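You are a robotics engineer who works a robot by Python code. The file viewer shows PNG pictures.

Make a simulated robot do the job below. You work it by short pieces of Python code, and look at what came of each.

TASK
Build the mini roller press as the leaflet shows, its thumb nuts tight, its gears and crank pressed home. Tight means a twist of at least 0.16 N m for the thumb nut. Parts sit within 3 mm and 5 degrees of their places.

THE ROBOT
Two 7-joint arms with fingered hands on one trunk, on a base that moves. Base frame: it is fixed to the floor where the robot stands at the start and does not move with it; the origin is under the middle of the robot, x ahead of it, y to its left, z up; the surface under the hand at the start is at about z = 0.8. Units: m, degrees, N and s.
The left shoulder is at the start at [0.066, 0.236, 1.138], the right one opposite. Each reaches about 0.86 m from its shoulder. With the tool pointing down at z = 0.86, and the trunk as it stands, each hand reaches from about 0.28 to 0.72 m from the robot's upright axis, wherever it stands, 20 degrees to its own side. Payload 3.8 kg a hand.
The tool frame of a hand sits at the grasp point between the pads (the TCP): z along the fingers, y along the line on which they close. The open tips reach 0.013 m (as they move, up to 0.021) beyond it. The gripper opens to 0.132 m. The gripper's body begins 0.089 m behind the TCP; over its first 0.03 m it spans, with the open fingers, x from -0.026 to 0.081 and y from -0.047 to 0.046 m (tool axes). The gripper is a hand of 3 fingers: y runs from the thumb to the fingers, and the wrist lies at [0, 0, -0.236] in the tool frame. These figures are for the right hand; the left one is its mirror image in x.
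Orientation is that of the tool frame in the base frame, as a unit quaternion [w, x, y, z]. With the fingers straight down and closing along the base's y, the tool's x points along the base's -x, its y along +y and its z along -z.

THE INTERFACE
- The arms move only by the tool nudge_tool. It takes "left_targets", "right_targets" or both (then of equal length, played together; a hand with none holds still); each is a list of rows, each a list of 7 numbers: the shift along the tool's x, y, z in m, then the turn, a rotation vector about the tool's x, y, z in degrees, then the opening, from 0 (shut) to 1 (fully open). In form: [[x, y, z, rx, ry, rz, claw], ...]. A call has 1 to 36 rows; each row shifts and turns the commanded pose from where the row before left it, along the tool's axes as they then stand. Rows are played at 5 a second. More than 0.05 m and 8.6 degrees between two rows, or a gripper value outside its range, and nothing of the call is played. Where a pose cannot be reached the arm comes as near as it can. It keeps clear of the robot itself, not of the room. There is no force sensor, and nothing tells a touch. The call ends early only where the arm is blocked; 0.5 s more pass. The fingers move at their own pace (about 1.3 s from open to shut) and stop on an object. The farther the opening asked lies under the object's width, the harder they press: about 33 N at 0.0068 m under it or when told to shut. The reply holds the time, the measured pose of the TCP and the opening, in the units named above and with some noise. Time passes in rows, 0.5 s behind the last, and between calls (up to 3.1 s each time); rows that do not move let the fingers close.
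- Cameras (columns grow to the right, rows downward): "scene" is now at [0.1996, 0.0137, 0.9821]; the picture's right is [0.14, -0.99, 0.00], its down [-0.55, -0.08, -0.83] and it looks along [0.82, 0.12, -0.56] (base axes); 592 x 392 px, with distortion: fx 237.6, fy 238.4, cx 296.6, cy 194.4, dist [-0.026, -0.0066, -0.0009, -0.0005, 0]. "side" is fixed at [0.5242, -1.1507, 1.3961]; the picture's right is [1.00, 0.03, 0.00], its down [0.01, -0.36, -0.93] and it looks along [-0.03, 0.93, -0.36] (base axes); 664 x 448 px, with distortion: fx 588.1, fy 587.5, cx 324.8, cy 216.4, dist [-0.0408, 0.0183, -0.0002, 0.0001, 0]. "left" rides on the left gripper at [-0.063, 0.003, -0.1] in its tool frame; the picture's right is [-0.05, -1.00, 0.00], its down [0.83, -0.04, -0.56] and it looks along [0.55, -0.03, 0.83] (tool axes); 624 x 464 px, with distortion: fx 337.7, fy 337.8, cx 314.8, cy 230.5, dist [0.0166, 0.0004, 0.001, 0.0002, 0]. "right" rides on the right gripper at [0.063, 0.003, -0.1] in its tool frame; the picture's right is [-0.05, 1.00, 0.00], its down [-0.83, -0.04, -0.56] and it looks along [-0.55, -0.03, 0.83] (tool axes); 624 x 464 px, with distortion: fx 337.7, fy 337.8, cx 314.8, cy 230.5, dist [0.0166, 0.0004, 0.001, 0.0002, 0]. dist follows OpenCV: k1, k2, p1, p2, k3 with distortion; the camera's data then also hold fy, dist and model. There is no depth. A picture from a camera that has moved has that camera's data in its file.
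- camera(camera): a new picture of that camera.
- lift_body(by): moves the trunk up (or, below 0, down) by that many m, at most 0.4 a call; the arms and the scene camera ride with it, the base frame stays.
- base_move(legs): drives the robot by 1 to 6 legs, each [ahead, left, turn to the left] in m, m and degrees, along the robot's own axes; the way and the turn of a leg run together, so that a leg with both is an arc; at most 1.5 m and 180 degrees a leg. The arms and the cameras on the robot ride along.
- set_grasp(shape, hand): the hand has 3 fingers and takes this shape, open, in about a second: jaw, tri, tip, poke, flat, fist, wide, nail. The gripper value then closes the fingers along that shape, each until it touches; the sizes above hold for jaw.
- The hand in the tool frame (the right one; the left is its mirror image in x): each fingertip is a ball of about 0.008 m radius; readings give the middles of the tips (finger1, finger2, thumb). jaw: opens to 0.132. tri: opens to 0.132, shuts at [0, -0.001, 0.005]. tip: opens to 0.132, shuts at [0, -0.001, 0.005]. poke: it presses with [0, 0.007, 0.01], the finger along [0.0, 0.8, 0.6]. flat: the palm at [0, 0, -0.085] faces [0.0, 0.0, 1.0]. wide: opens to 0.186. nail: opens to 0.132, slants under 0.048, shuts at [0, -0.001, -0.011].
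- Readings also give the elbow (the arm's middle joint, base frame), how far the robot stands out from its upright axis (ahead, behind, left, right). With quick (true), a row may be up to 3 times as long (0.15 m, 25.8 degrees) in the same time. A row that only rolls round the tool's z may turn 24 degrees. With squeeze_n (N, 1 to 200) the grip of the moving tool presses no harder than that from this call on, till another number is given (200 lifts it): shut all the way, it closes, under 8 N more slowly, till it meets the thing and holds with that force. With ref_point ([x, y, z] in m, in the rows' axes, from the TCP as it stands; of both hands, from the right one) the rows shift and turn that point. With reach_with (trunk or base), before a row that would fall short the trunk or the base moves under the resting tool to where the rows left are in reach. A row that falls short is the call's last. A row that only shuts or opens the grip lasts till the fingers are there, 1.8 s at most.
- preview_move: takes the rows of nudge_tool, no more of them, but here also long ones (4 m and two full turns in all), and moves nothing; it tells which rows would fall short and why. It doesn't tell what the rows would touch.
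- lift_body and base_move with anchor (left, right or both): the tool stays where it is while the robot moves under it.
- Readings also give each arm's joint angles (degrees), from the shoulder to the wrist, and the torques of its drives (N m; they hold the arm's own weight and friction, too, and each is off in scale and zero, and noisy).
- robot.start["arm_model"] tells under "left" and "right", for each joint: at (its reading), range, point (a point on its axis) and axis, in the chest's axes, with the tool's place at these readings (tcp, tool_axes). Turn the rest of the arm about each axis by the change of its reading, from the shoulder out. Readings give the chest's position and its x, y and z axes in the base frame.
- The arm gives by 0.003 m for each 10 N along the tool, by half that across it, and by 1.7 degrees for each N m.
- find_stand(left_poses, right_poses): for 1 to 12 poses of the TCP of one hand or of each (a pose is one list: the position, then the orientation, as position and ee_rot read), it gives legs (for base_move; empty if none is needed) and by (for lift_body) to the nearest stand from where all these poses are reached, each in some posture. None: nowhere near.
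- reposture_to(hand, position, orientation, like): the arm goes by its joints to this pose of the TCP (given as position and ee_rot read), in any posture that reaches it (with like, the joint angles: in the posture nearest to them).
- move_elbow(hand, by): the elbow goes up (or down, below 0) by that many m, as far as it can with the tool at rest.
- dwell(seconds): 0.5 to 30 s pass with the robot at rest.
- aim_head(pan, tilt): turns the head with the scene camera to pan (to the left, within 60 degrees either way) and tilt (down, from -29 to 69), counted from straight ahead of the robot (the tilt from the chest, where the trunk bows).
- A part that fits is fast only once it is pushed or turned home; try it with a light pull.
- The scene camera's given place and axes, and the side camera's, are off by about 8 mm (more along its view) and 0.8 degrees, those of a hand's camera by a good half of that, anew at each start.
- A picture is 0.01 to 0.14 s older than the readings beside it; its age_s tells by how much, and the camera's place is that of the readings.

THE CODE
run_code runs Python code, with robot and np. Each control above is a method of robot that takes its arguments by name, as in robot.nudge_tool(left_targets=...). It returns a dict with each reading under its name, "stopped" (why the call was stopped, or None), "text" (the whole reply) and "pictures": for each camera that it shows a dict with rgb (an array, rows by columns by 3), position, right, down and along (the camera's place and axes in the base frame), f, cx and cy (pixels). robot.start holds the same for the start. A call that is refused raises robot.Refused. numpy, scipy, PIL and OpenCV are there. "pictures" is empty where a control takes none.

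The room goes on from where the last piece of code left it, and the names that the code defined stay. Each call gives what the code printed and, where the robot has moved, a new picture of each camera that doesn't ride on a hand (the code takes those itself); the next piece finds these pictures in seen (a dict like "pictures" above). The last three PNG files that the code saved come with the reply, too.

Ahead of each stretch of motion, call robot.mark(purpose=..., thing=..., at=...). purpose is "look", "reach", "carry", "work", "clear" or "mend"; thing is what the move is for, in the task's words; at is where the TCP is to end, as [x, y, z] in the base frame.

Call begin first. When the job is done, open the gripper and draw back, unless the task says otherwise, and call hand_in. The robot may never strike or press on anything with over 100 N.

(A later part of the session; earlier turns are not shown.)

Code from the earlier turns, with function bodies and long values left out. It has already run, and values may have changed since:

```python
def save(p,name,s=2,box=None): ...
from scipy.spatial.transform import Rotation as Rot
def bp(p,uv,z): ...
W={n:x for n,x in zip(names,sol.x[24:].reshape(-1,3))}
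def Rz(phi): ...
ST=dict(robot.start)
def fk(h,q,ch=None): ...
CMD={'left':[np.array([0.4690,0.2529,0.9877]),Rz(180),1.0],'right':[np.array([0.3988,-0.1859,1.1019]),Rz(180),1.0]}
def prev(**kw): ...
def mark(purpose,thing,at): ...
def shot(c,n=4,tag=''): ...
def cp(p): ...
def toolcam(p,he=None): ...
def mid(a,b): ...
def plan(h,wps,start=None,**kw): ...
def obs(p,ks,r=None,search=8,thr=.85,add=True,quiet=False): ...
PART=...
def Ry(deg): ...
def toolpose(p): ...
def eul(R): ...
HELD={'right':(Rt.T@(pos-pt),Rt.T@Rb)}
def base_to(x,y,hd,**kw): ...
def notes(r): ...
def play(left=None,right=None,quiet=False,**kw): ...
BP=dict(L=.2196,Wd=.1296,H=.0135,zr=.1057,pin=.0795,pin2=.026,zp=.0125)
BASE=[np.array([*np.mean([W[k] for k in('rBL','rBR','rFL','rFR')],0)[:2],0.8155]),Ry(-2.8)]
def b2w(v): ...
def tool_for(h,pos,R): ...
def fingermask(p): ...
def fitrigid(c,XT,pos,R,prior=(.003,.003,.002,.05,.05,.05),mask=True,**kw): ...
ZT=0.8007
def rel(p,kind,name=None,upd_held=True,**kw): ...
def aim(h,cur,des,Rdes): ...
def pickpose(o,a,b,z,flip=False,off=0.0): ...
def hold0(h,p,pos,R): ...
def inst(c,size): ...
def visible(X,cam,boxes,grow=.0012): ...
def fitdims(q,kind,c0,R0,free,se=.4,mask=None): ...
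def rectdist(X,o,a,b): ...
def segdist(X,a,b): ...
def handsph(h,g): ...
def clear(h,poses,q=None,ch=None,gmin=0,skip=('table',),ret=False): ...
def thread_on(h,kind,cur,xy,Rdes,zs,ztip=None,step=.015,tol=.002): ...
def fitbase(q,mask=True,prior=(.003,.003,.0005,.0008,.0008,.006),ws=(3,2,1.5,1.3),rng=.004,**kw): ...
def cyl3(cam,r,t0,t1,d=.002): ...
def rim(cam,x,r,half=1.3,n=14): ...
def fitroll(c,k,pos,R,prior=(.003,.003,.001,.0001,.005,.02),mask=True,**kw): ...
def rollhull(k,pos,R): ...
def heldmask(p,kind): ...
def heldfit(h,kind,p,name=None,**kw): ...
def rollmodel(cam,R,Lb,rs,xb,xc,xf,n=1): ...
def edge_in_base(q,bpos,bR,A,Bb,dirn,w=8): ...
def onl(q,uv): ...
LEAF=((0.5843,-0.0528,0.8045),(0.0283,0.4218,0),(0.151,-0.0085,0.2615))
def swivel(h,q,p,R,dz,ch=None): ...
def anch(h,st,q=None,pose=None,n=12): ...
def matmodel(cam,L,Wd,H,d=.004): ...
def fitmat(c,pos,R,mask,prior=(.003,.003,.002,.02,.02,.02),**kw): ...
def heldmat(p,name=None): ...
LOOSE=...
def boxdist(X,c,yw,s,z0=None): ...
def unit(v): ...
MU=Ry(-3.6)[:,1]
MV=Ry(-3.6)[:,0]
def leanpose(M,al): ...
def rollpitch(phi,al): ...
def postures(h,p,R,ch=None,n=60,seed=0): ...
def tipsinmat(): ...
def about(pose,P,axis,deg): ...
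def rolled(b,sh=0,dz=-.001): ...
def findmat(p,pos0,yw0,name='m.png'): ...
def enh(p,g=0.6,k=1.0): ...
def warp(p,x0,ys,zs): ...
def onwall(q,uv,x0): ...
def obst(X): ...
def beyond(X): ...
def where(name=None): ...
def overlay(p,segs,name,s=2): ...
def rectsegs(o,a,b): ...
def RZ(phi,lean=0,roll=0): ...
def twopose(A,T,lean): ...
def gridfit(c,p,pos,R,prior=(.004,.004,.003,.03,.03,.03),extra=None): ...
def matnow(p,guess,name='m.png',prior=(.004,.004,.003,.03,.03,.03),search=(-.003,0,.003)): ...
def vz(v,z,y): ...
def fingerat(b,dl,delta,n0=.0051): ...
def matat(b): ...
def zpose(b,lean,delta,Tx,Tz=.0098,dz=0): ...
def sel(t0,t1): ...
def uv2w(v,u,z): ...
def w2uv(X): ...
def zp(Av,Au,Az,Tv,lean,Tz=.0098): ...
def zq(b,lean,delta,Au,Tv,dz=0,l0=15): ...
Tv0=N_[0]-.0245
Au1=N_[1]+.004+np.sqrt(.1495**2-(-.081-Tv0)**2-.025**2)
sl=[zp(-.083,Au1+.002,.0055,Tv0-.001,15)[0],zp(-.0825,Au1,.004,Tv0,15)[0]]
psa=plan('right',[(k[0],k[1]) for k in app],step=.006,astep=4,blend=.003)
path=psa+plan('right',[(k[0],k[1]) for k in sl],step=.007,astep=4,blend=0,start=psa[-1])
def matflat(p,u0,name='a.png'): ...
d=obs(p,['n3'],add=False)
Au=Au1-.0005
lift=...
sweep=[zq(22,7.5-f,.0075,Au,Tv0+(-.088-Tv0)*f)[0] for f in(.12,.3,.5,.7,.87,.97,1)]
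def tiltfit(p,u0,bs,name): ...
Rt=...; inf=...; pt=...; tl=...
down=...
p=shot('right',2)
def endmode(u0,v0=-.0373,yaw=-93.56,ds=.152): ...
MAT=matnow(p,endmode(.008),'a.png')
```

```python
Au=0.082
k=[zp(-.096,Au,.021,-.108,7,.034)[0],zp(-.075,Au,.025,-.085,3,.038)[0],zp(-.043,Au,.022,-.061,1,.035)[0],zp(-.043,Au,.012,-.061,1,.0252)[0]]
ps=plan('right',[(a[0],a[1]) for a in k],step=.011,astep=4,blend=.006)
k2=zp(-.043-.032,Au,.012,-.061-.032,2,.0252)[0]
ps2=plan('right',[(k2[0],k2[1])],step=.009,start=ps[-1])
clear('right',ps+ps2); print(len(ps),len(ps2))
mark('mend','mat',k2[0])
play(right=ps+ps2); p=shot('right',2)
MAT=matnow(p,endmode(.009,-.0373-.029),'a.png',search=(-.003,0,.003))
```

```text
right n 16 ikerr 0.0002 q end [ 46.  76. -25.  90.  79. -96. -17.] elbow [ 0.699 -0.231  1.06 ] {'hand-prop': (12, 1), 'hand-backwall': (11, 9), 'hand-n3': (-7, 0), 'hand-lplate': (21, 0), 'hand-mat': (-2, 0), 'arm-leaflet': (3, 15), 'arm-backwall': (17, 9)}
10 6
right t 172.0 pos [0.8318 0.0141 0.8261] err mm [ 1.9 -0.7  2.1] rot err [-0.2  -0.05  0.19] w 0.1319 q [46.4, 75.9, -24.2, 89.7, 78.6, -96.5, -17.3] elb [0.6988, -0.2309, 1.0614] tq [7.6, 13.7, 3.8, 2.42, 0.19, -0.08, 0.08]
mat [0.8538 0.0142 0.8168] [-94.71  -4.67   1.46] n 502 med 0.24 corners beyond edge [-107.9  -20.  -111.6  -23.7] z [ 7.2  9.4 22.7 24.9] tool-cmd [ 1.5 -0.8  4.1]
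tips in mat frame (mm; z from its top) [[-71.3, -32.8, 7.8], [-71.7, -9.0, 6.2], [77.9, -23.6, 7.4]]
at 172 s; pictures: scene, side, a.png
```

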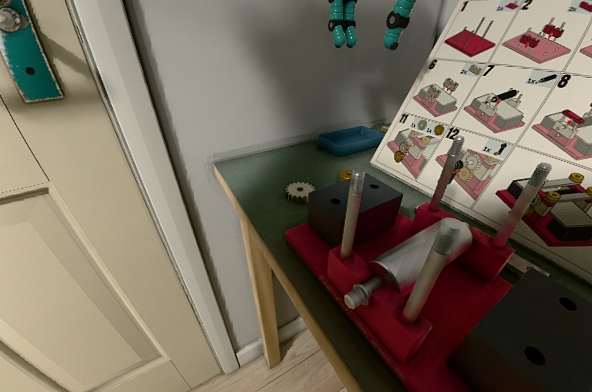

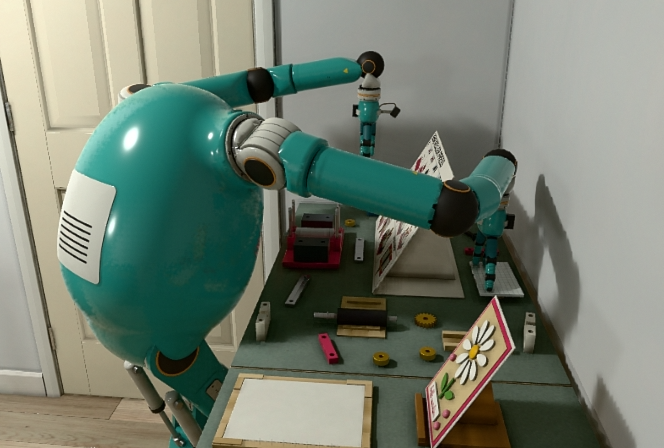

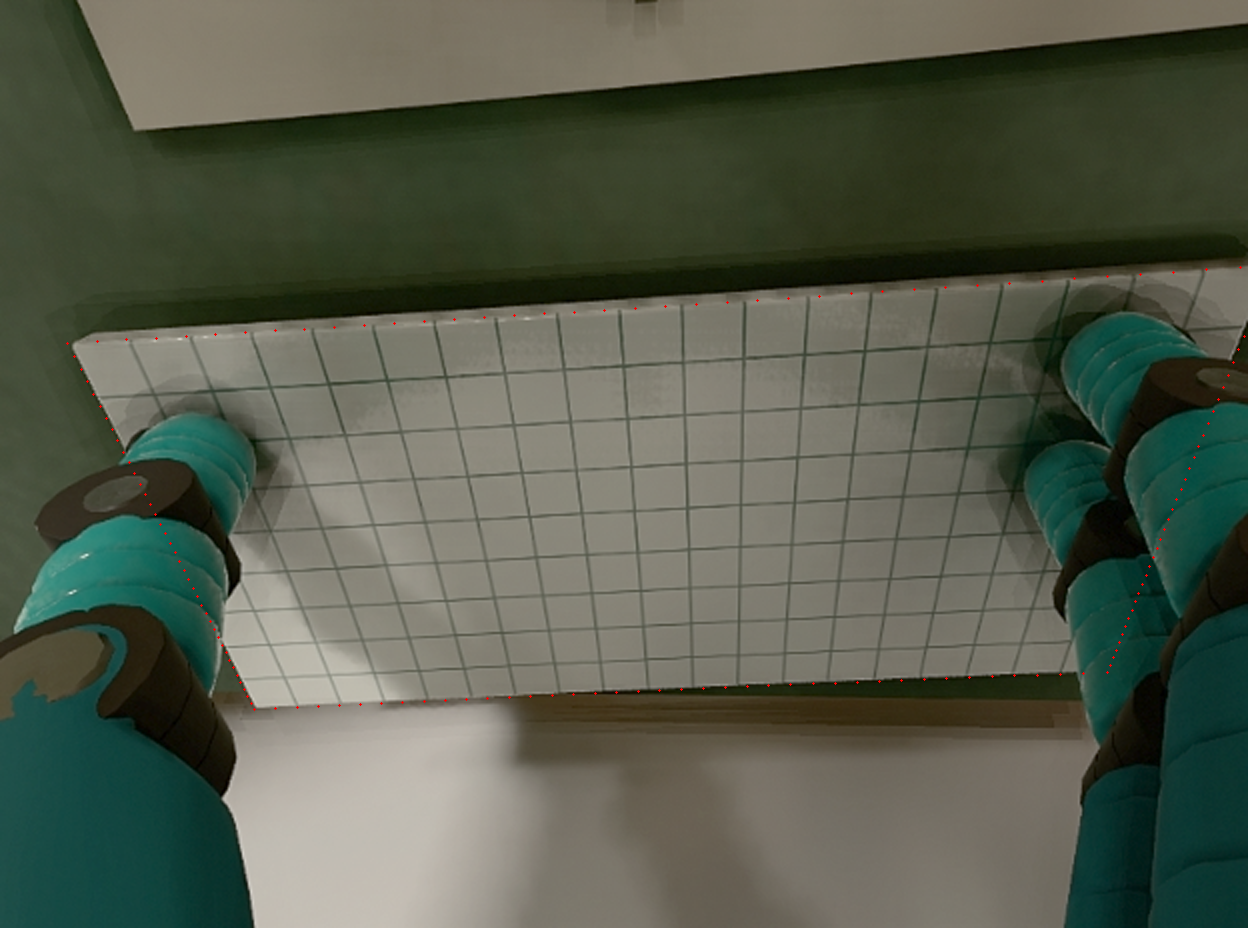

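```python
def matgrip(M,frac=1.0,zc=-.0035):
    pos,R=M; Rf=R@np.diag([1,-1,-1.]); R0=Rz(eul(R)[0]); Rg=Rot.from_rotvec(Rot.from_matrix(Rf@R0.T).as_rotvec()*frac).as_matrix()@R0
    return pos+R[:,2]*zc-Rg[:,2]*.0046,Rg
LOOSE['mat']=((0.8538,0.0142),-94.7,(.19,.088,.006)); LOOSE['n3']=((0.817,-0.056),0,(.021,.021,.014))
pc,Rc,gc=CMD['right']
for du in (0,-.02):
  for frac in (1,.5):
    M=(MAT[0]+MU*du-[0,0,.002],Ry(-94.7)@Rot.from_rotvec([0,np.radians(-4.7),0]).as_matrix()); pg,Rg=matgrip(M,frac)
    wp=[(pc+MU*du,Rc,.132),(pc+MU*du+[.006,-.003,.016],Rc,.11),(pg+[-.002,-.008,.032],Rz(215),.08),(pg+[0,0,.024],Rg,.096),(pg,Rg,.096)]
    ps=plan('right',wp,step=.012,blend=.006); print(du,frac,pg); clear('right',ps)
s=shot('side',3); overlay(s,rectsegs(*LEAF),'c.png')
```

```text
0 1 [0.8538 0.0143 0.8158]
right n 17 ikerr 0.0001 q end [  50.   76.  -30.   86.   78.  -93. -111.] elbow [ 0.703 -0.223  1.067] {'hand-prop': (18, 0), 'hand-backwall': (-2, 14), 'hand-n3': (7, 0), 'hand-lplate': (13, 16), 'hand-mat': (4, 0), 'arm-leaflet': (4, 0), 'arm-backwall': (30, 10)}
0 0.5 [0.8538 0.0141 0.8159]
right n 17 ikerr 0.0001 q end [  47.   77.  -28.   87.   79.  -90. -111.] elbow [ 0.7   -0.232  1.068] {'hand-prop': (18, 0), 'hand-backwall': (-2, 14), 'hand-n3': (7, 0), 'hand-lplate': (13, 16), 'hand-mat': (4, 0), 'arm-leaflet': (4, 0), 'arm-backwall': (31, 11)}
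-0.02 1 [ 0.8526 -0.0056  0.8158]
right n 19 ikerr 0.0002 q end [  45.   79.  -27.   88.   79.  -91. -111.] elbow [ 0.698 -0.241  1.072] {'hand-prop': (14, 0), 'hand-backwall': (-2, 16), 'hand-n3': (2, 0), 'hand-lplate': (13, 18), 'hand-mat': (-2, 0), 'arm-leaflet': (5, 0), 'arm-backwall': (30, 12)}
-0.02 0.5 [ 0.8526 -0.0058  0.8159]
right n 19 ikerr 0.0001 q end [  43.   80.  -25.   89.   80.  -89. -112.] elbow [ 0.695 -0.249  1.074] {'hand-prop': (14, 0), 'hand-backwall': (-2, 16), 'hand-n3': (2, 0), 'hand-lplate': (12, 18), 'hand-mat': (-2, 0), 'arm-leaflet': (5, 0), 'arm-backwall': (31, 13)}
at 172 s; pictures: c.png
```

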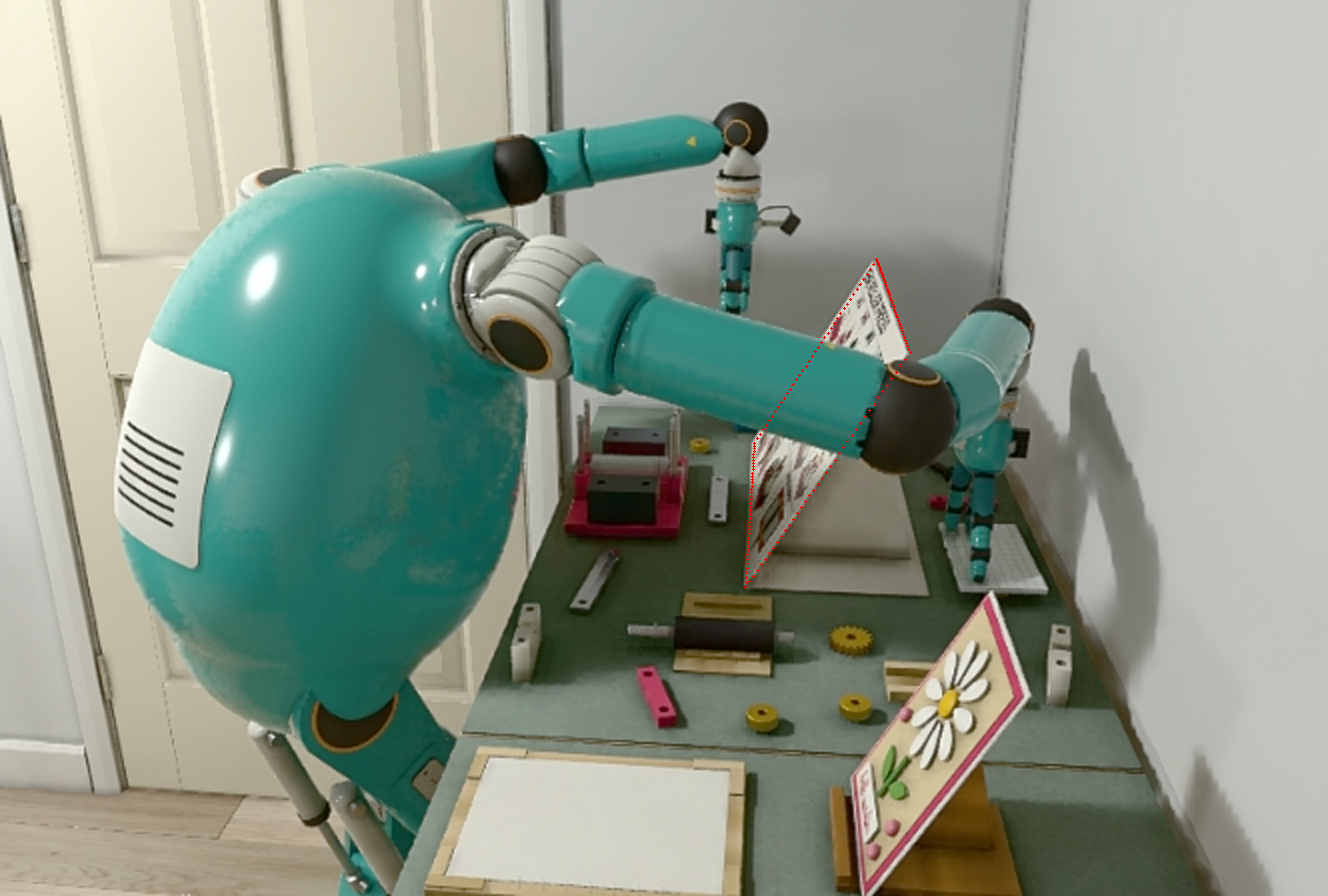

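```python
k3=zp(-.043-.0375,Au,.012,-.061-.0365,5,.0252)[0]
M=(MAT[0]-MV*.005-[0,0,.0022],Ry(-94.7)@Rot.from_rotvec([0,np.radians(-4.7),0]).as_matrix()); pg,Rg=matgrip(M,1)
k4=zp(-.043-.0365,Au,.022,-.061-.036,6,.036)[0]
wp=[(pg+[-.003,-.006,.033],Rot.from_rotvec(MU*np.radians(3)).as_matrix()@Rz(215),.085),(pg+[0,0,.022],Rg,.096)]
ps=[zp(-.043-.035,Au,.012,-.061-.034,3.5,.0252)[0],k3,k3,k4]; ps+=plan('right',wp,step=.012,blend=.006,start=k4); clear('right',ps[3:]); print(len(ps))
mark('reach','mat',pg)
play(right=ps); p=shot('right',2)
MAT=matnow(p,M,'a.png',search=(-.003,0,.003))
```

```text
right n 15 ikerr 0.0001 q end [  50.   78.  -28.   88.   79.  -95. -109.] elbow [ 0.703 -0.226  1.075] {'hand-prop': (21, 14), 'hand-backwall': (3, 14), 'hand-n3': (13, 0), 'hand-lplate': (23, 14), 'hand-mat': (8, 0), 'arm-leaflet': (8, 14), 'arm-backwall': (28, 8)}
18
right t 176.0 pos [0.8495 0.0134 0.8373] err mm [ 0.6 -1.3 -0.3] rot err [0.33 0.13 0.31] w 0.0937 q [49.6, 77.7, -27.4, 87.9, 78.9, -95.1, -109.8] elb [0.7004, -0.2285, 1.0707] tq [9.37, 15.43, 5.09, 2.23, -0.3, 0.01, 0.1]
mat [0.8487 0.0137 0.8151] [-94.21  -5.13  -0.  ] n 524 med 0.22 corners beyond edge [-113.8  -25.9 -115.9  -27.9] z [ 5.9  5.9 22.9 22.9] tool-cmd [-0.1 -1.6  0.5]
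tips in mat frame (mm; z from its top) [[14.6, -54.6, 18.1], [-9.6, -56.1, 18.6], [2.0, 56.6, 18.3]]
at 176 s; pictures: scene, side, a.png
```

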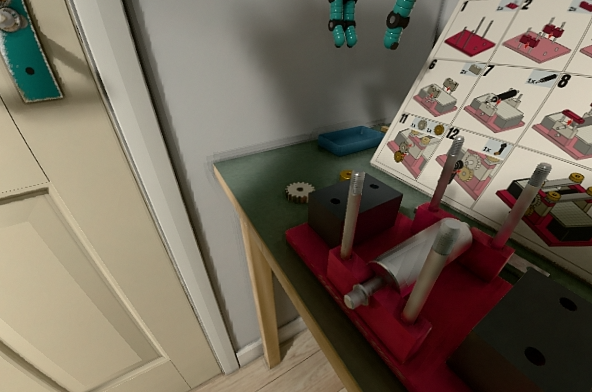

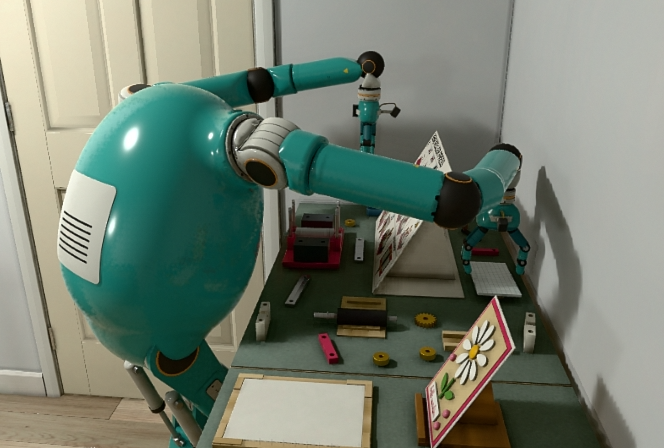

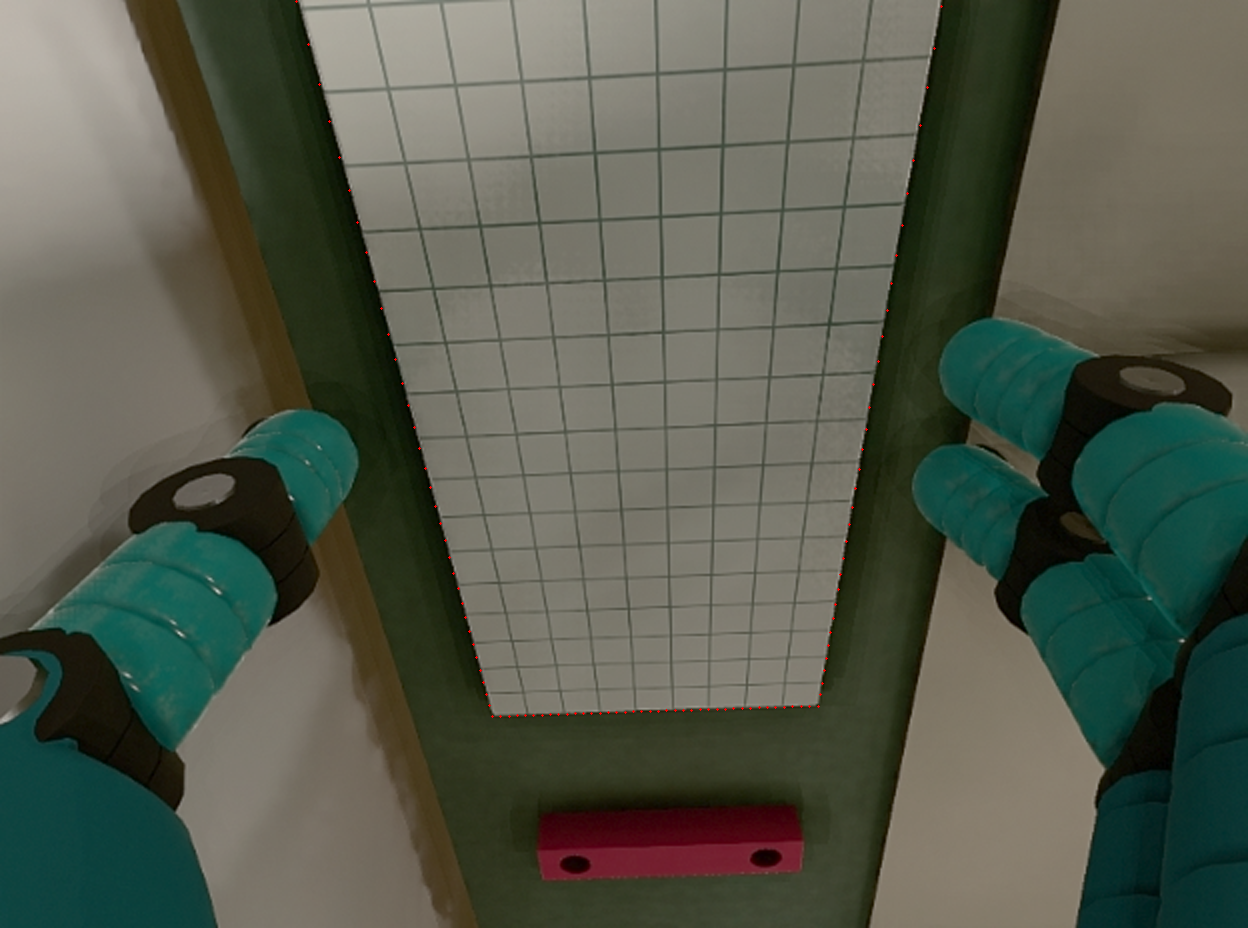

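```python
pt,Rt=toolpose(p); pg,Rg=matgrip(MAT,1,-.0033)
dR=Rg@Rt.T; Rn=dR@CMD['right'][1]; tgt=CMD['right'][0]+(pg-pt); print(tgt,eul(Rn))
ps=plan('right',[(tgt,Rn)],step=.008); clear('right',ps)
play(right=ps)
p=shot('right'); MAT=matnow(p,MAT,None,search=(0,))
zs_=((np.array(ST['right_fingertips'])-HELD['right'][0])@HELD['right'][1])[:,2]
if zs_.max()<-.0012 and zs_.min()>-.005:
    play(right=[(tgt,Rn,0.)]*4,squeeze_n=14); p=shot('right'); MAT=matnow(p,MAT,'a.png',search=(0,)); print(ST['right_fingertips'])
```

```text
[0.8489 0.0154 0.8159] [ -94.64   -5.47 -179.86]
right n 5 ikerr 0.0001 q end [  49.   76.  -29.   87.   77.  -94. -109.] elbow [ 0.702 -0.222  1.063] {'hand-prop': (15, 4), 'hand-backwall': (3, 0), 'hand-lplate': (9, 4), 'hand-mat': (1, 4), 'arm-leaflet': (6, 2), 'arm-backwall': (36, 0)}
right t 177.3 pos [0.8483 0.0141 0.8165] err mm [-0.6 -1.3  0.6] rot err [ 0.36 -0.01  0.09] w 0.0937 q [49.1, 75.9, -28.8, 86.9, 76.8, -93.7, -109.7] elb [0.7024, -0.2228, 1.0637] tq [8.83, 15.18, 4.77, 2.16, -0.3, 0.02, 0.06]
mat [0.8496 0.0128 0.8161] [-94.44  -5.17   0.01] n 514 med 0.22 corners beyond edge [-112.6  -24.6 -115.4  -27.4] z [ 6.9  6.9 24.  24. ] tool-cmd [ 0.1 -2.3  1.6]
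tips in mat frame (mm; z from its top) [[11.7, -55.2, -3.3], [-12.5, -56.6, -3.2], [-0.7, 56.0, -2.9]]
right t 178.9 pos [0.8483 0.0141 0.8164] err mm [-0.6 -1.3  0.5] rot err [ 0.36 -0.01  0.09] w 0.0798 q [49.0, 75.9, -28.8, 87.0, 76.8, -93.6, -109.7] elb [0.7024, -0.2228, 1.0637] tq [9.38, 15.65, 5.15, 2.15, -0.25, -0.02, 0.09]
mat [0.8507 0.0125 0.8163] [-94.72  -5.27  -0.04] n 507 med 0.22 corners beyond edge [-111.   -23.  -114.7  -26.7] z [ 6.9  6.9 24.4 24.3] tool-cmd [ 0.1 -2.4  1.5]
tips in mat frame (mm; z from its top) [[12.0, -49.4, -4.1], [-12.9, -49.9, -4.5], [-0.2, 50.4, -2.2]]
[[0.0121, 0.0477, 0.0051], [-0.0128, 0.0481, 0.0055], [0.0002, -0.0522, 0.0035]]
at 179 s; pictures: scene, side, a.png
```

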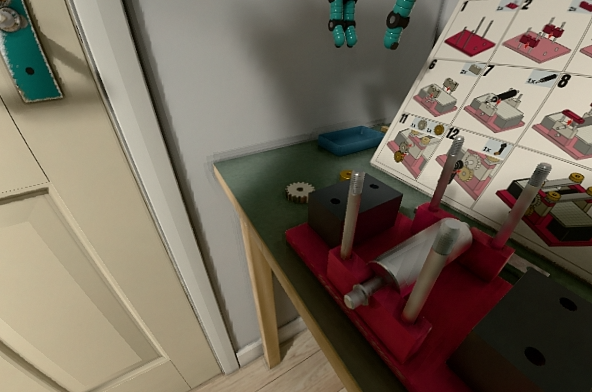

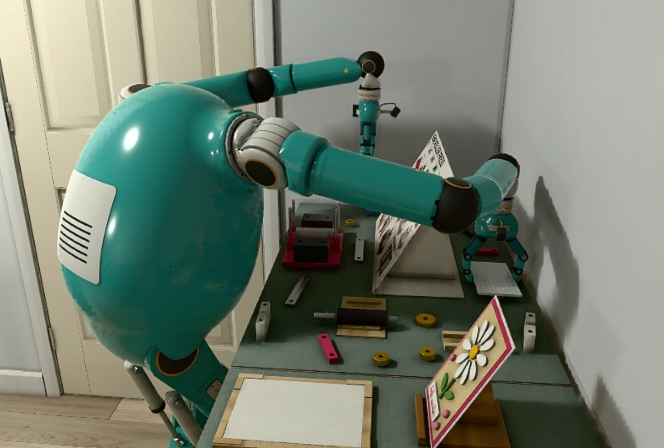

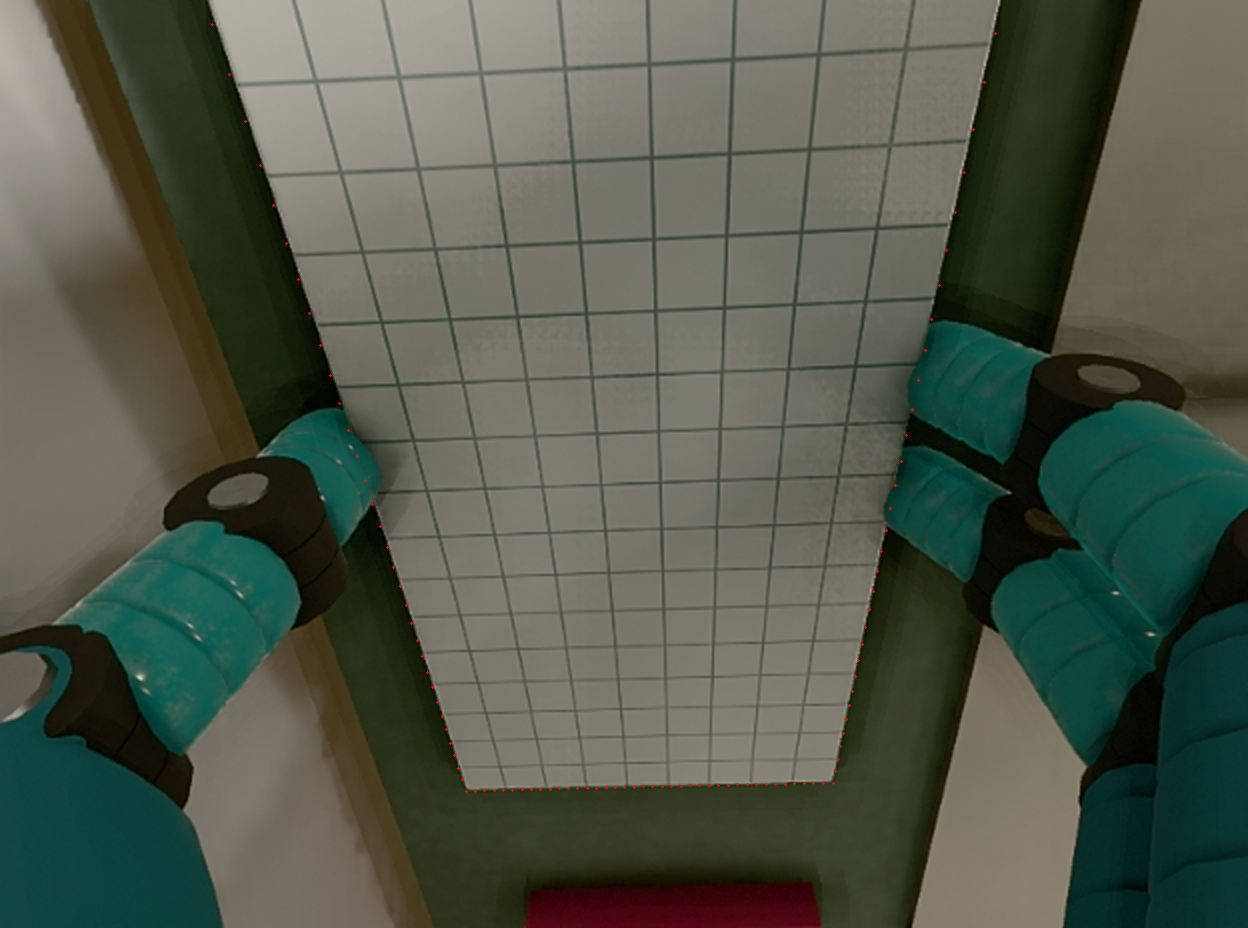

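```python
LOOSE.pop('mat'); LOOSE['n3']=((0.817,-0.056),0,(.024,.024,.014))
def partclear(h,poses,pts):
    hp,hR=HELD[h]; best={}
    for i,(p_,R_,g_) in enumerate(poses):
        X=p_+(hp+pts@hR.T)@R_.T
        for k_,d_ in obst(X).items():
            if k_ not in best or d_.min()<best[k_][0]: best[k_]=(d_.min(),i)
    print('  part',{k_:(round(v*1000),i) for k_,(v,i) in best.items() if v<.04})
def boxpts(L,Wd,H,d=.01):
    return np.array([(x,y,z) for x in np.linspace(-L/2,L/2,max(2,int(L/d)+1)) for y in np.linspace(-Wd/2,Wd/2,max(2,int(Wd/d)+1)) for z in(0,-H)])
pc,Rc,gc=CMD['right']; print(HELD['right'][0],eul(np.diag([1,-1,-1.])@HELD['right'][1]))
print(PART['mat'] if 'mat' in PART else None, BP)
Rm=BASE[1]@Ry(-90)
ph,Rh=tool_for('right',b2w((0,0,.125)),Rm); print(ph,eul(Rh))
up=[(pc+[.001,-.004,.02],None)]
wp=up+[((0.845,-0.06,0.865),Rz(-94)),((0.825,-0.175,0.89),Rz(-94)),((0.70,-0.195,0.915),Rz(-94)),((0.56,-0.15,0.935),Rz(-94)),((0.49,-0.02,0.945),Rh),(ph,Rh)]
ps=plan('right',wp,step=.035); o=clear('right',ps,ret=True); partclear('right',ps,boxpts(.19,.088,.006))
for i in range(0,len(ps),3): print(i,ps[i][0],o[i][0].round(),o[i][2][3].round(3),round(o[i][1],4))
prev(right=ps+plan('right',[(ph-[0,0,.075],Rh)],start=ps[-1]))
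```

```text
[ 0.0002 -0.0018  0.0012] [-0.13 -0.2  -0.17]
{'L': 0.19, 'Wd': 0.088, 'H': 0.006, 'hs': 0, 'hr': 0} {'L': 0.22, 'Wd': 0.13, 'H': 0.0145, 'zr': 0.1052, 'pin': 0.0795, 'pin2': 0.026, 'zp': 0.0125}
[0.4477 0.1787 0.9423] [ -92.52    0.2  -179.83]
right n 27 ikerr 0.0952 q end [-43. 147.  76. 131. 111. -63. -46.] elbow [ 0.656 -0.104  1.294] {'hand-backwall': (24, 1), 'hand-rods': (31, 24), 'hand-n3': (27, 1), 'arm-leaflet': (7, 0), 'arm-backwall': (36, 1)}
  part {'leaflet': (15, 13), 'backwall': (30, 0), 'table': (11, 0), 'rods': (11, 24), 'w2': (23, 3), 'n3': (13, 0), 'chan': (39, 4), 'lplate': (34, 0)}
0 [0.8495 0.0123 0.8287] [  50.   77.  -28.   88.   78.  -95. -109.] [ 0.703 -0.225  1.07 ] 0.0002
3 [ 0.8416 -0.0782  0.8685] [  18.  100.  -11.   97.   98.  -77. -117.] [ 0.666 -0.311  1.17 ] 0.0
6 [ 0.8171 -0.1668  0.8898] [  18.  131.  -43.  105.  133.  -46. -142.] [ 0.616 -0.277  1.318] 0.0
9 [ 0.7283 -0.1901  0.9093] [  27.  146.  -59.  125.  138.  -35. -146.] [ 0.555 -0.268  1.377] 0.0
12 [ 0.6331 -0.1735  0.9246] [  61.  147.  -74.  139.  116.  -52. -124.] [ 0.505 -0.353  1.342] 0.0253
15 [ 0.5502 -0.1291  0.9364] [  38.  147.  -46.  139.  134.  -51. -122.] [ 0.533 -0.289  1.378] 0.0889
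18 [ 0.5023 -0.0421  0.9432] [  6. 147.  10. 139. 136. -52. -88.] [ 0.581 -0.192  1.382] 0.0875
21 [0.4744 0.0531 0.944 ] [-19. 147.  50. 139. 122. -55. -54.] [ 0.62  -0.133  1.349] 0.0331
24 [0.4536 0.151  0.9427] [-43. 147.  76. 134. 109. -63. -43.] [ 0.656 -0.104  1.294] 0.0374
right hand would fall short: row 14, 15, 16, 17, 18, 19, 20, 21 (row 14: joint 1, 4 at its end (1 is at the shoulder); short by 0.023 m and 0.0 degrees; another posture of the arm reaches the last pose; with reach_with the robot looks for a place from which the rows are in reach)
right fingertips at the last pose, as now bent (base frame): [[0.399, 0.168, 0.863], [0.4, 0.192, 0.863], [0.499, 0.175, 0.864]]
at 179 s; pictures: scene, side
```

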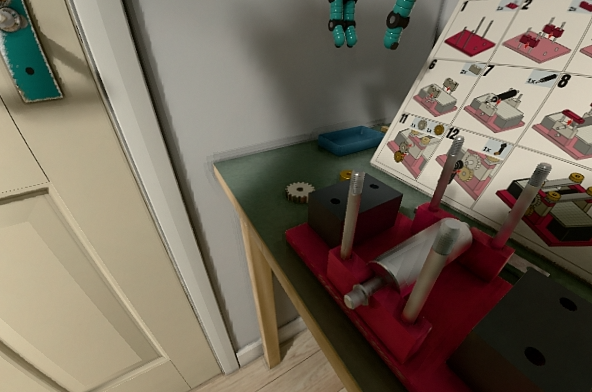

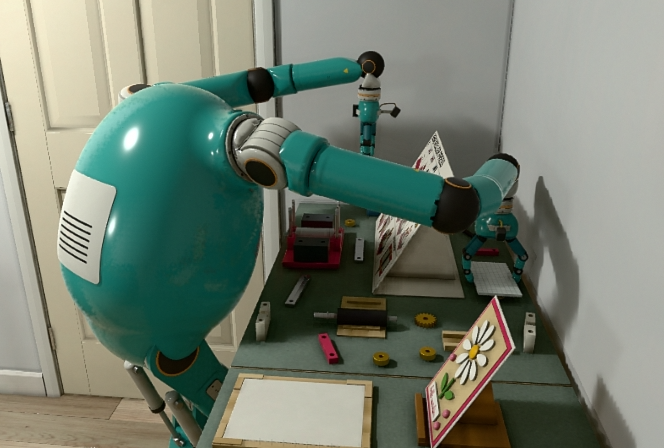

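```python
mark('carry','mat',ph-[0,0,.075])
ps=plan('right',[(pc+[.001,-.003,.018],None)],step=.008)
play(right=ps); p=shot('right'); h0=HELD['right']
def heldgrid(p):
    pos,R,inf=gridfit(toolcam(p),p,*HELD['right']); print('held',np.round(pos*1000,2),eul(np.diag([1,-1,-1.])@R),inf['n'],round(inf['med'],2)); 
    if inf['n']>250 and inf['med']<.3: HELD['right']=(pos,R); return True
    return False
ok=heldgrid(p); save(p,'a.png',2)
if ok and np.linalg.norm(HELD['right'][0]-h0[0])<.001:
    ps=plan('right',[((0.847,-0.06,0.868),Rz(-94)),((0.83,-0.16,0.892),Rz(-94)),((0.79,-0.195,0.905),Rz(-94))],step=.025)
    o=clear('right',ps,ret=True); partclear('right',ps,boxpts(.19,.088,.006))
    play(right=ps); p=shot('right'); heldgrid(p); save(p,'b.png',2)
```

```text
right t 180.2 pos [0.8494 0.012  0.834 ] err mm [-0.5 -0.4  0.1] rot err [ 0.36 -0.01  0.09] w 0.0798 q [49.6, 77.4, -27.8, 87.5, 78.3, -95.3, -109.9] elb [0.7017, -0.2268, 1.0727] tq [9.84, 16.17, 5.46, 2.16, -0.26, -0.1, 0.09]
held [ 0.2  -1.73  1.27] [-0.12 -0.65 -0.13] 507 0.22
right n 12 ikerr 0.0001 q end [  25.  138.  -54.  111.  138.  -43. -148.] elbow [ 0.588 -0.279  1.345] {'hand-backwall': (23, 2), 'hand-n3': (26, 1), 'arm-leaflet': (13, 0), 'arm-backwall': (34, 2)}
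  part {'backwall': (29, 1), 'table': (22, 0), 'w2': (28, 4), 'n3': (21, 0), 'lplate': (39, 0)}
right t 183.1 pos [ 0.7902 -0.1965  0.9046] err mm [ 0.2 -1.5 -0.4] rot err [ 0.08 -0.08 -0.13] w 0.0798 q [33.4, 135.9, -59.0, 111.1, 131.5, -46.0, -144.2] elb [0.5805, -0.2963, 1.334] tq [3.88, 16.23, 2.83, -3.71, -0.16, -0.04, 0.06]
held [ 0.31 -1.69  1.46] [-0.08 -0.7  -0.19] 506 0.22
at 183 s; pictures: scene, side, a.png, b.png
```

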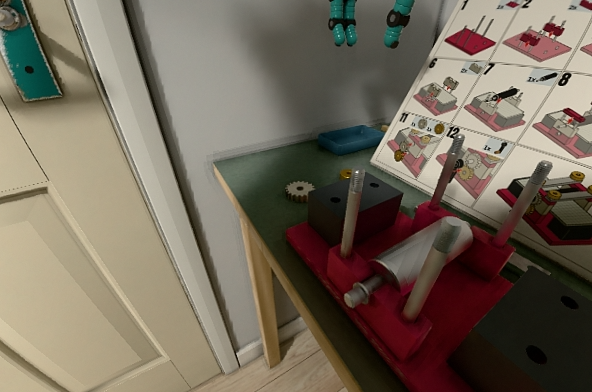

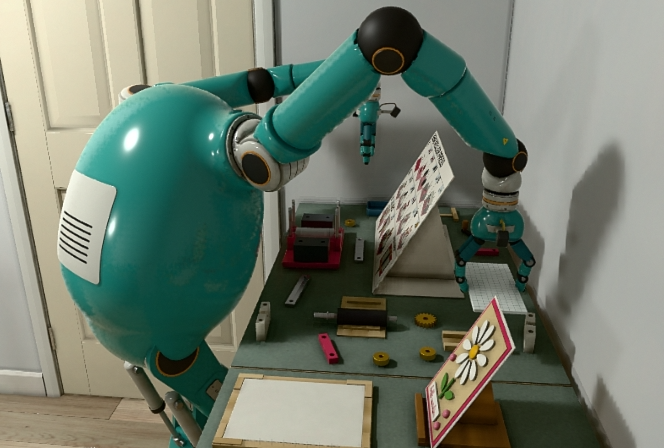

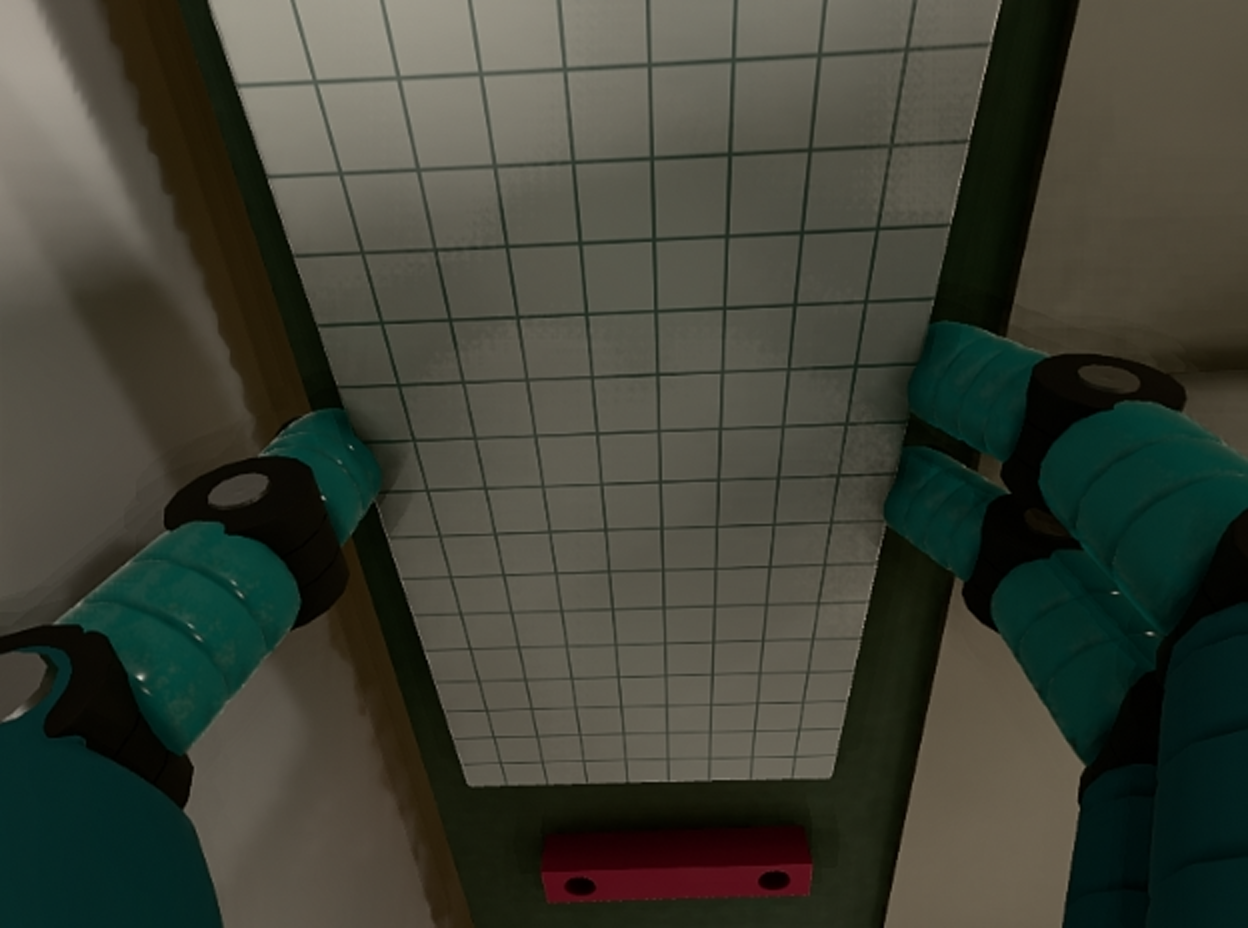

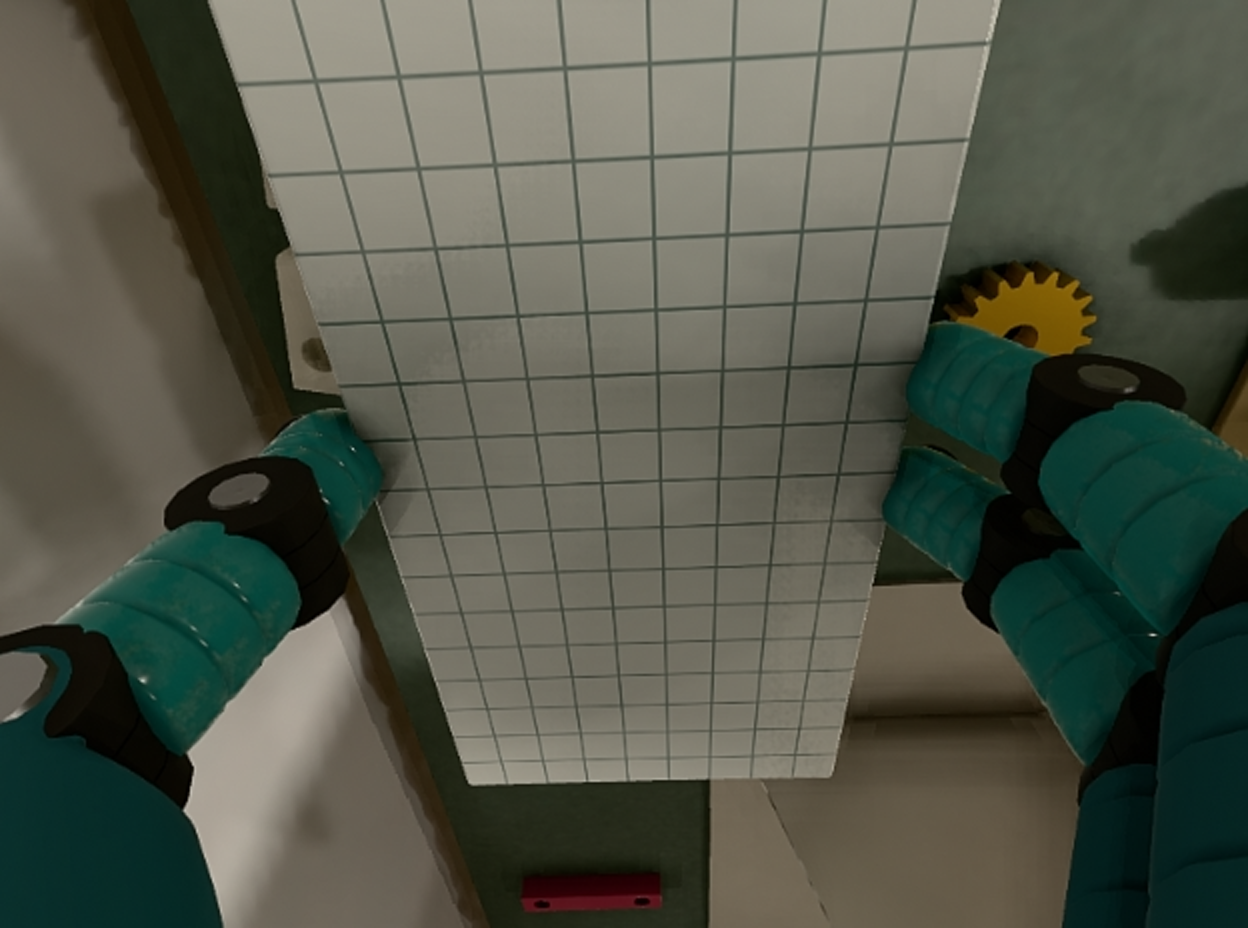

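```python
ph,Rh=tool_for('right',b2w((0,0,.13)),Rm)
wp=[((0.68,-0.195,0.92),Rz(-94)),((0.56,-0.155,0.94),Rz(-94)),((0.49,-0.02,0.95),Rh),(ph,Rh)]
ps=plan('right',wp,step=.04); dn=plan('right',[(ph-[0,0,.08],Rh)],start=ps[-1])
pw=mid('w2L','w2R'); print(pw)
for st in((0.115,-0.10,25),(0.11,-0.11,20),(0.12,-0.09,22)):
    print('==',st); q,ch=anch('right',st); print(q.round(),fk('right',q,ch)[2][3].round(3))
    o=clear('right',ps+dn,q=q,ch=ch,ret=True); print('  q4 max',max(a[0][3] for a in o).round(),'q2 max',max(a[0][1] for a in o).round())
    ps2=plan('right',[(ph,Rh,.04),((.5,-.05,.94),None),((.62,-.17,.92),None),((.80,-.21,.88),Rz(-106)),((pw[0],pw[1],.86),Rz(-106)),((pw[0],pw[1],.83),Rz(-106))],start=dn[-1]); clear('right',ps2,q=o[-1][0],ch=ch)
    ql,ch=anch('left',st); print('left',ql.round(),fk('left',ql,ch)[2][3].round(3),np.linalg.norm(fk('left',ql,ch)[0]-CMD['left'][0]).round(4))
```

```text
[ 0.8619 -0.2223  0.839 ]
== (0.115, -0.1, 25)
[  74.   63.  -35.   76.   75. -104. -128.] [ 0.573 -0.391  1.079]
right n 21 ikerr 0.0002 q end [  93.   14.  -60.   87.   71. -102.  -66.] elbow [ 0.529 -0.106  1.048] {'hand-rods': (6, 19)}
  q4 max 129.0 q2 max 72.0
right n 22 ikerr 0.0002 q end [  79.   54.  -41.   44.   69.  -92. -136.] elbow [ 0.585 -0.336  1.068] {'hand-backwall': (-13, 20), 'hand-rods': (6, 0), 'hand-w2': (12, 19), 'hand-chan': (-6, 21), 'arm-backwall': (9, 20)}
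left [104.  51. -62.  59. -93. 102. -87.] [0.29  0.385 1.168] 0.0
== (0.11, -0.11, 20)
[  82.   54.  -39.   67.   71. -104. -132.] [ 0.562 -0.379  1.08 ]
right n 21 ikerr 0.0001 q end [  96.    7.  -60.   78.   70. -100.  -72.] elbow [ 0.5   -0.115  1.057] {'hand-rods': (6, 19)}
  q4 max 123.0 q2 max 62.0
right n 22 ikerr 0.0002 q end [  91.   40.  -46.   22.   67.  -88. -146.] elbow [ 0.571 -0.291  1.089] {'hand-backwall': (-13, 20), 'hand-rods': (6, 0), 'hand-w2': (12, 19), 'hand-chan': (-6, 21), 'arm-backwall': (9, 20)}
left [101.  59. -61.  64. -92. 102. -86.] [0.29  0.392 1.167] 0.0
== (0.12, -0.09, 22)
[  76.   60.  -36.   74.   73. -104. -130.] [ 0.569 -0.386  1.077]
right n 21 ikerr 0.0002 q end [  94.   12.  -60.   87.   71. -102.  -66.] elbow [ 0.527 -0.107  1.048] {'hand-rods': (6, 19)}
  q4 max 128.0 q2 max 69.0
right n 22 ikerr 0.0001 q end [  82.   51.  -42.   41.   68.  -91. -138.] elbow [ 0.582 -0.327  1.07 ] {'hand-backwall': (-13, 20), 'hand-rods': (6, 0), 'hand-w2': (12, 19), 'hand-chan': (-6, 21), 'arm-backwall': (9, 20)}
left [101.  57. -60.  68. -91. 103. -82.] [0.292 0.411 1.166] 0.0
at 183 s; pictures: none, as the robot has not moved
```

```python
r=base_to(0.115,-0.10,25,anchor='both')
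if not r.get('stopped'):
    p=shot('right'); ok=heldgrid(p)
    ph,Rh=tool_for('right',b2w((0,0,.135)),Rm)
    wp=[((0.68,-0.195,0.92),Rz(-94)),((0.56,-0.155,0.94),Rz(-94)),((0.49,-0.02,0.955),Rh),(ph,Rh)]
    ps=plan('right',wp,step=.04); o=clear('right',ps,ret=True); partclear('right',ps,boxpts(.19,.088,.006)); prev(right=ps)
    if ok and max(a[1] for a in o)<.001:
        play(right=ps); p=shot('right',2); heldgrid(p); save(p,'a.png',2)
```

```text
base [0.1128, -0.1006, 25.2] [0.714, 0.28, 0.429, 0.535] chest [0.1306, -0.0888, 1.1335]
left t 188.5 pos [0.581  0.3856 0.9894] err mm [ 1.   0.6 -0.6] rot err [0.   0.11 0.  ] w 0.0656 q [104.3, 50.5, -62.8, 58.0, -92.5, 101.9, -87.7] elb [0.2896, 0.3786, 1.1681] tq [17.76, 6.22, 5.71, 0.62, -0.08, 0.08, -0.22]
right t 188.5 pos [ 0.7891 -0.1968  0.9046] err mm [-0.9 -1.8 -0.4] rot err [ 0.09  0.24 -0.3 ] w 0.0798 q [74.6, 63.3, -36.0, 74.6, 75.1, -103.0, -128.6] elb [0.5706, -0.391, 1.082] tq [13.29, 12.24, 5.01, 3.53, -0.23, 0.06, 0.09]
held [ 0.34 -1.68  1.68] [-0.04 -0.71 -0.23] 506 0.21
right n 17 ikerr 0.0002 q end [ 101.   14.  -54.   86.   77. -109.  -64.] elbow [ 0.531 -0.096  1.096] {'hand-rods': (36, 14)}
  part {'leaflet': (21, 5), 'rods': (21, 14)}
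every row is in reach
right t 192.3 pos [0.4513 0.179  0.9532] err mm [3.5 0.2 0.3] rot err [-0.06  0.09  0.1 ] w 0.0797 q [109.5, 20.1, -65.8, 86.2, 89.3, -97.5, -63.4] elb [0.542, -0.1057, 1.146] tq [13.9, 6.98, 5.58, 1.28, -0.36, 0.11, 0.08]
held [ 0.03 -1.81  1.7 ] [-0.03 -0.69 -0.19] 513 0.21
at 192 s; pictures: scene, side, a.png
```

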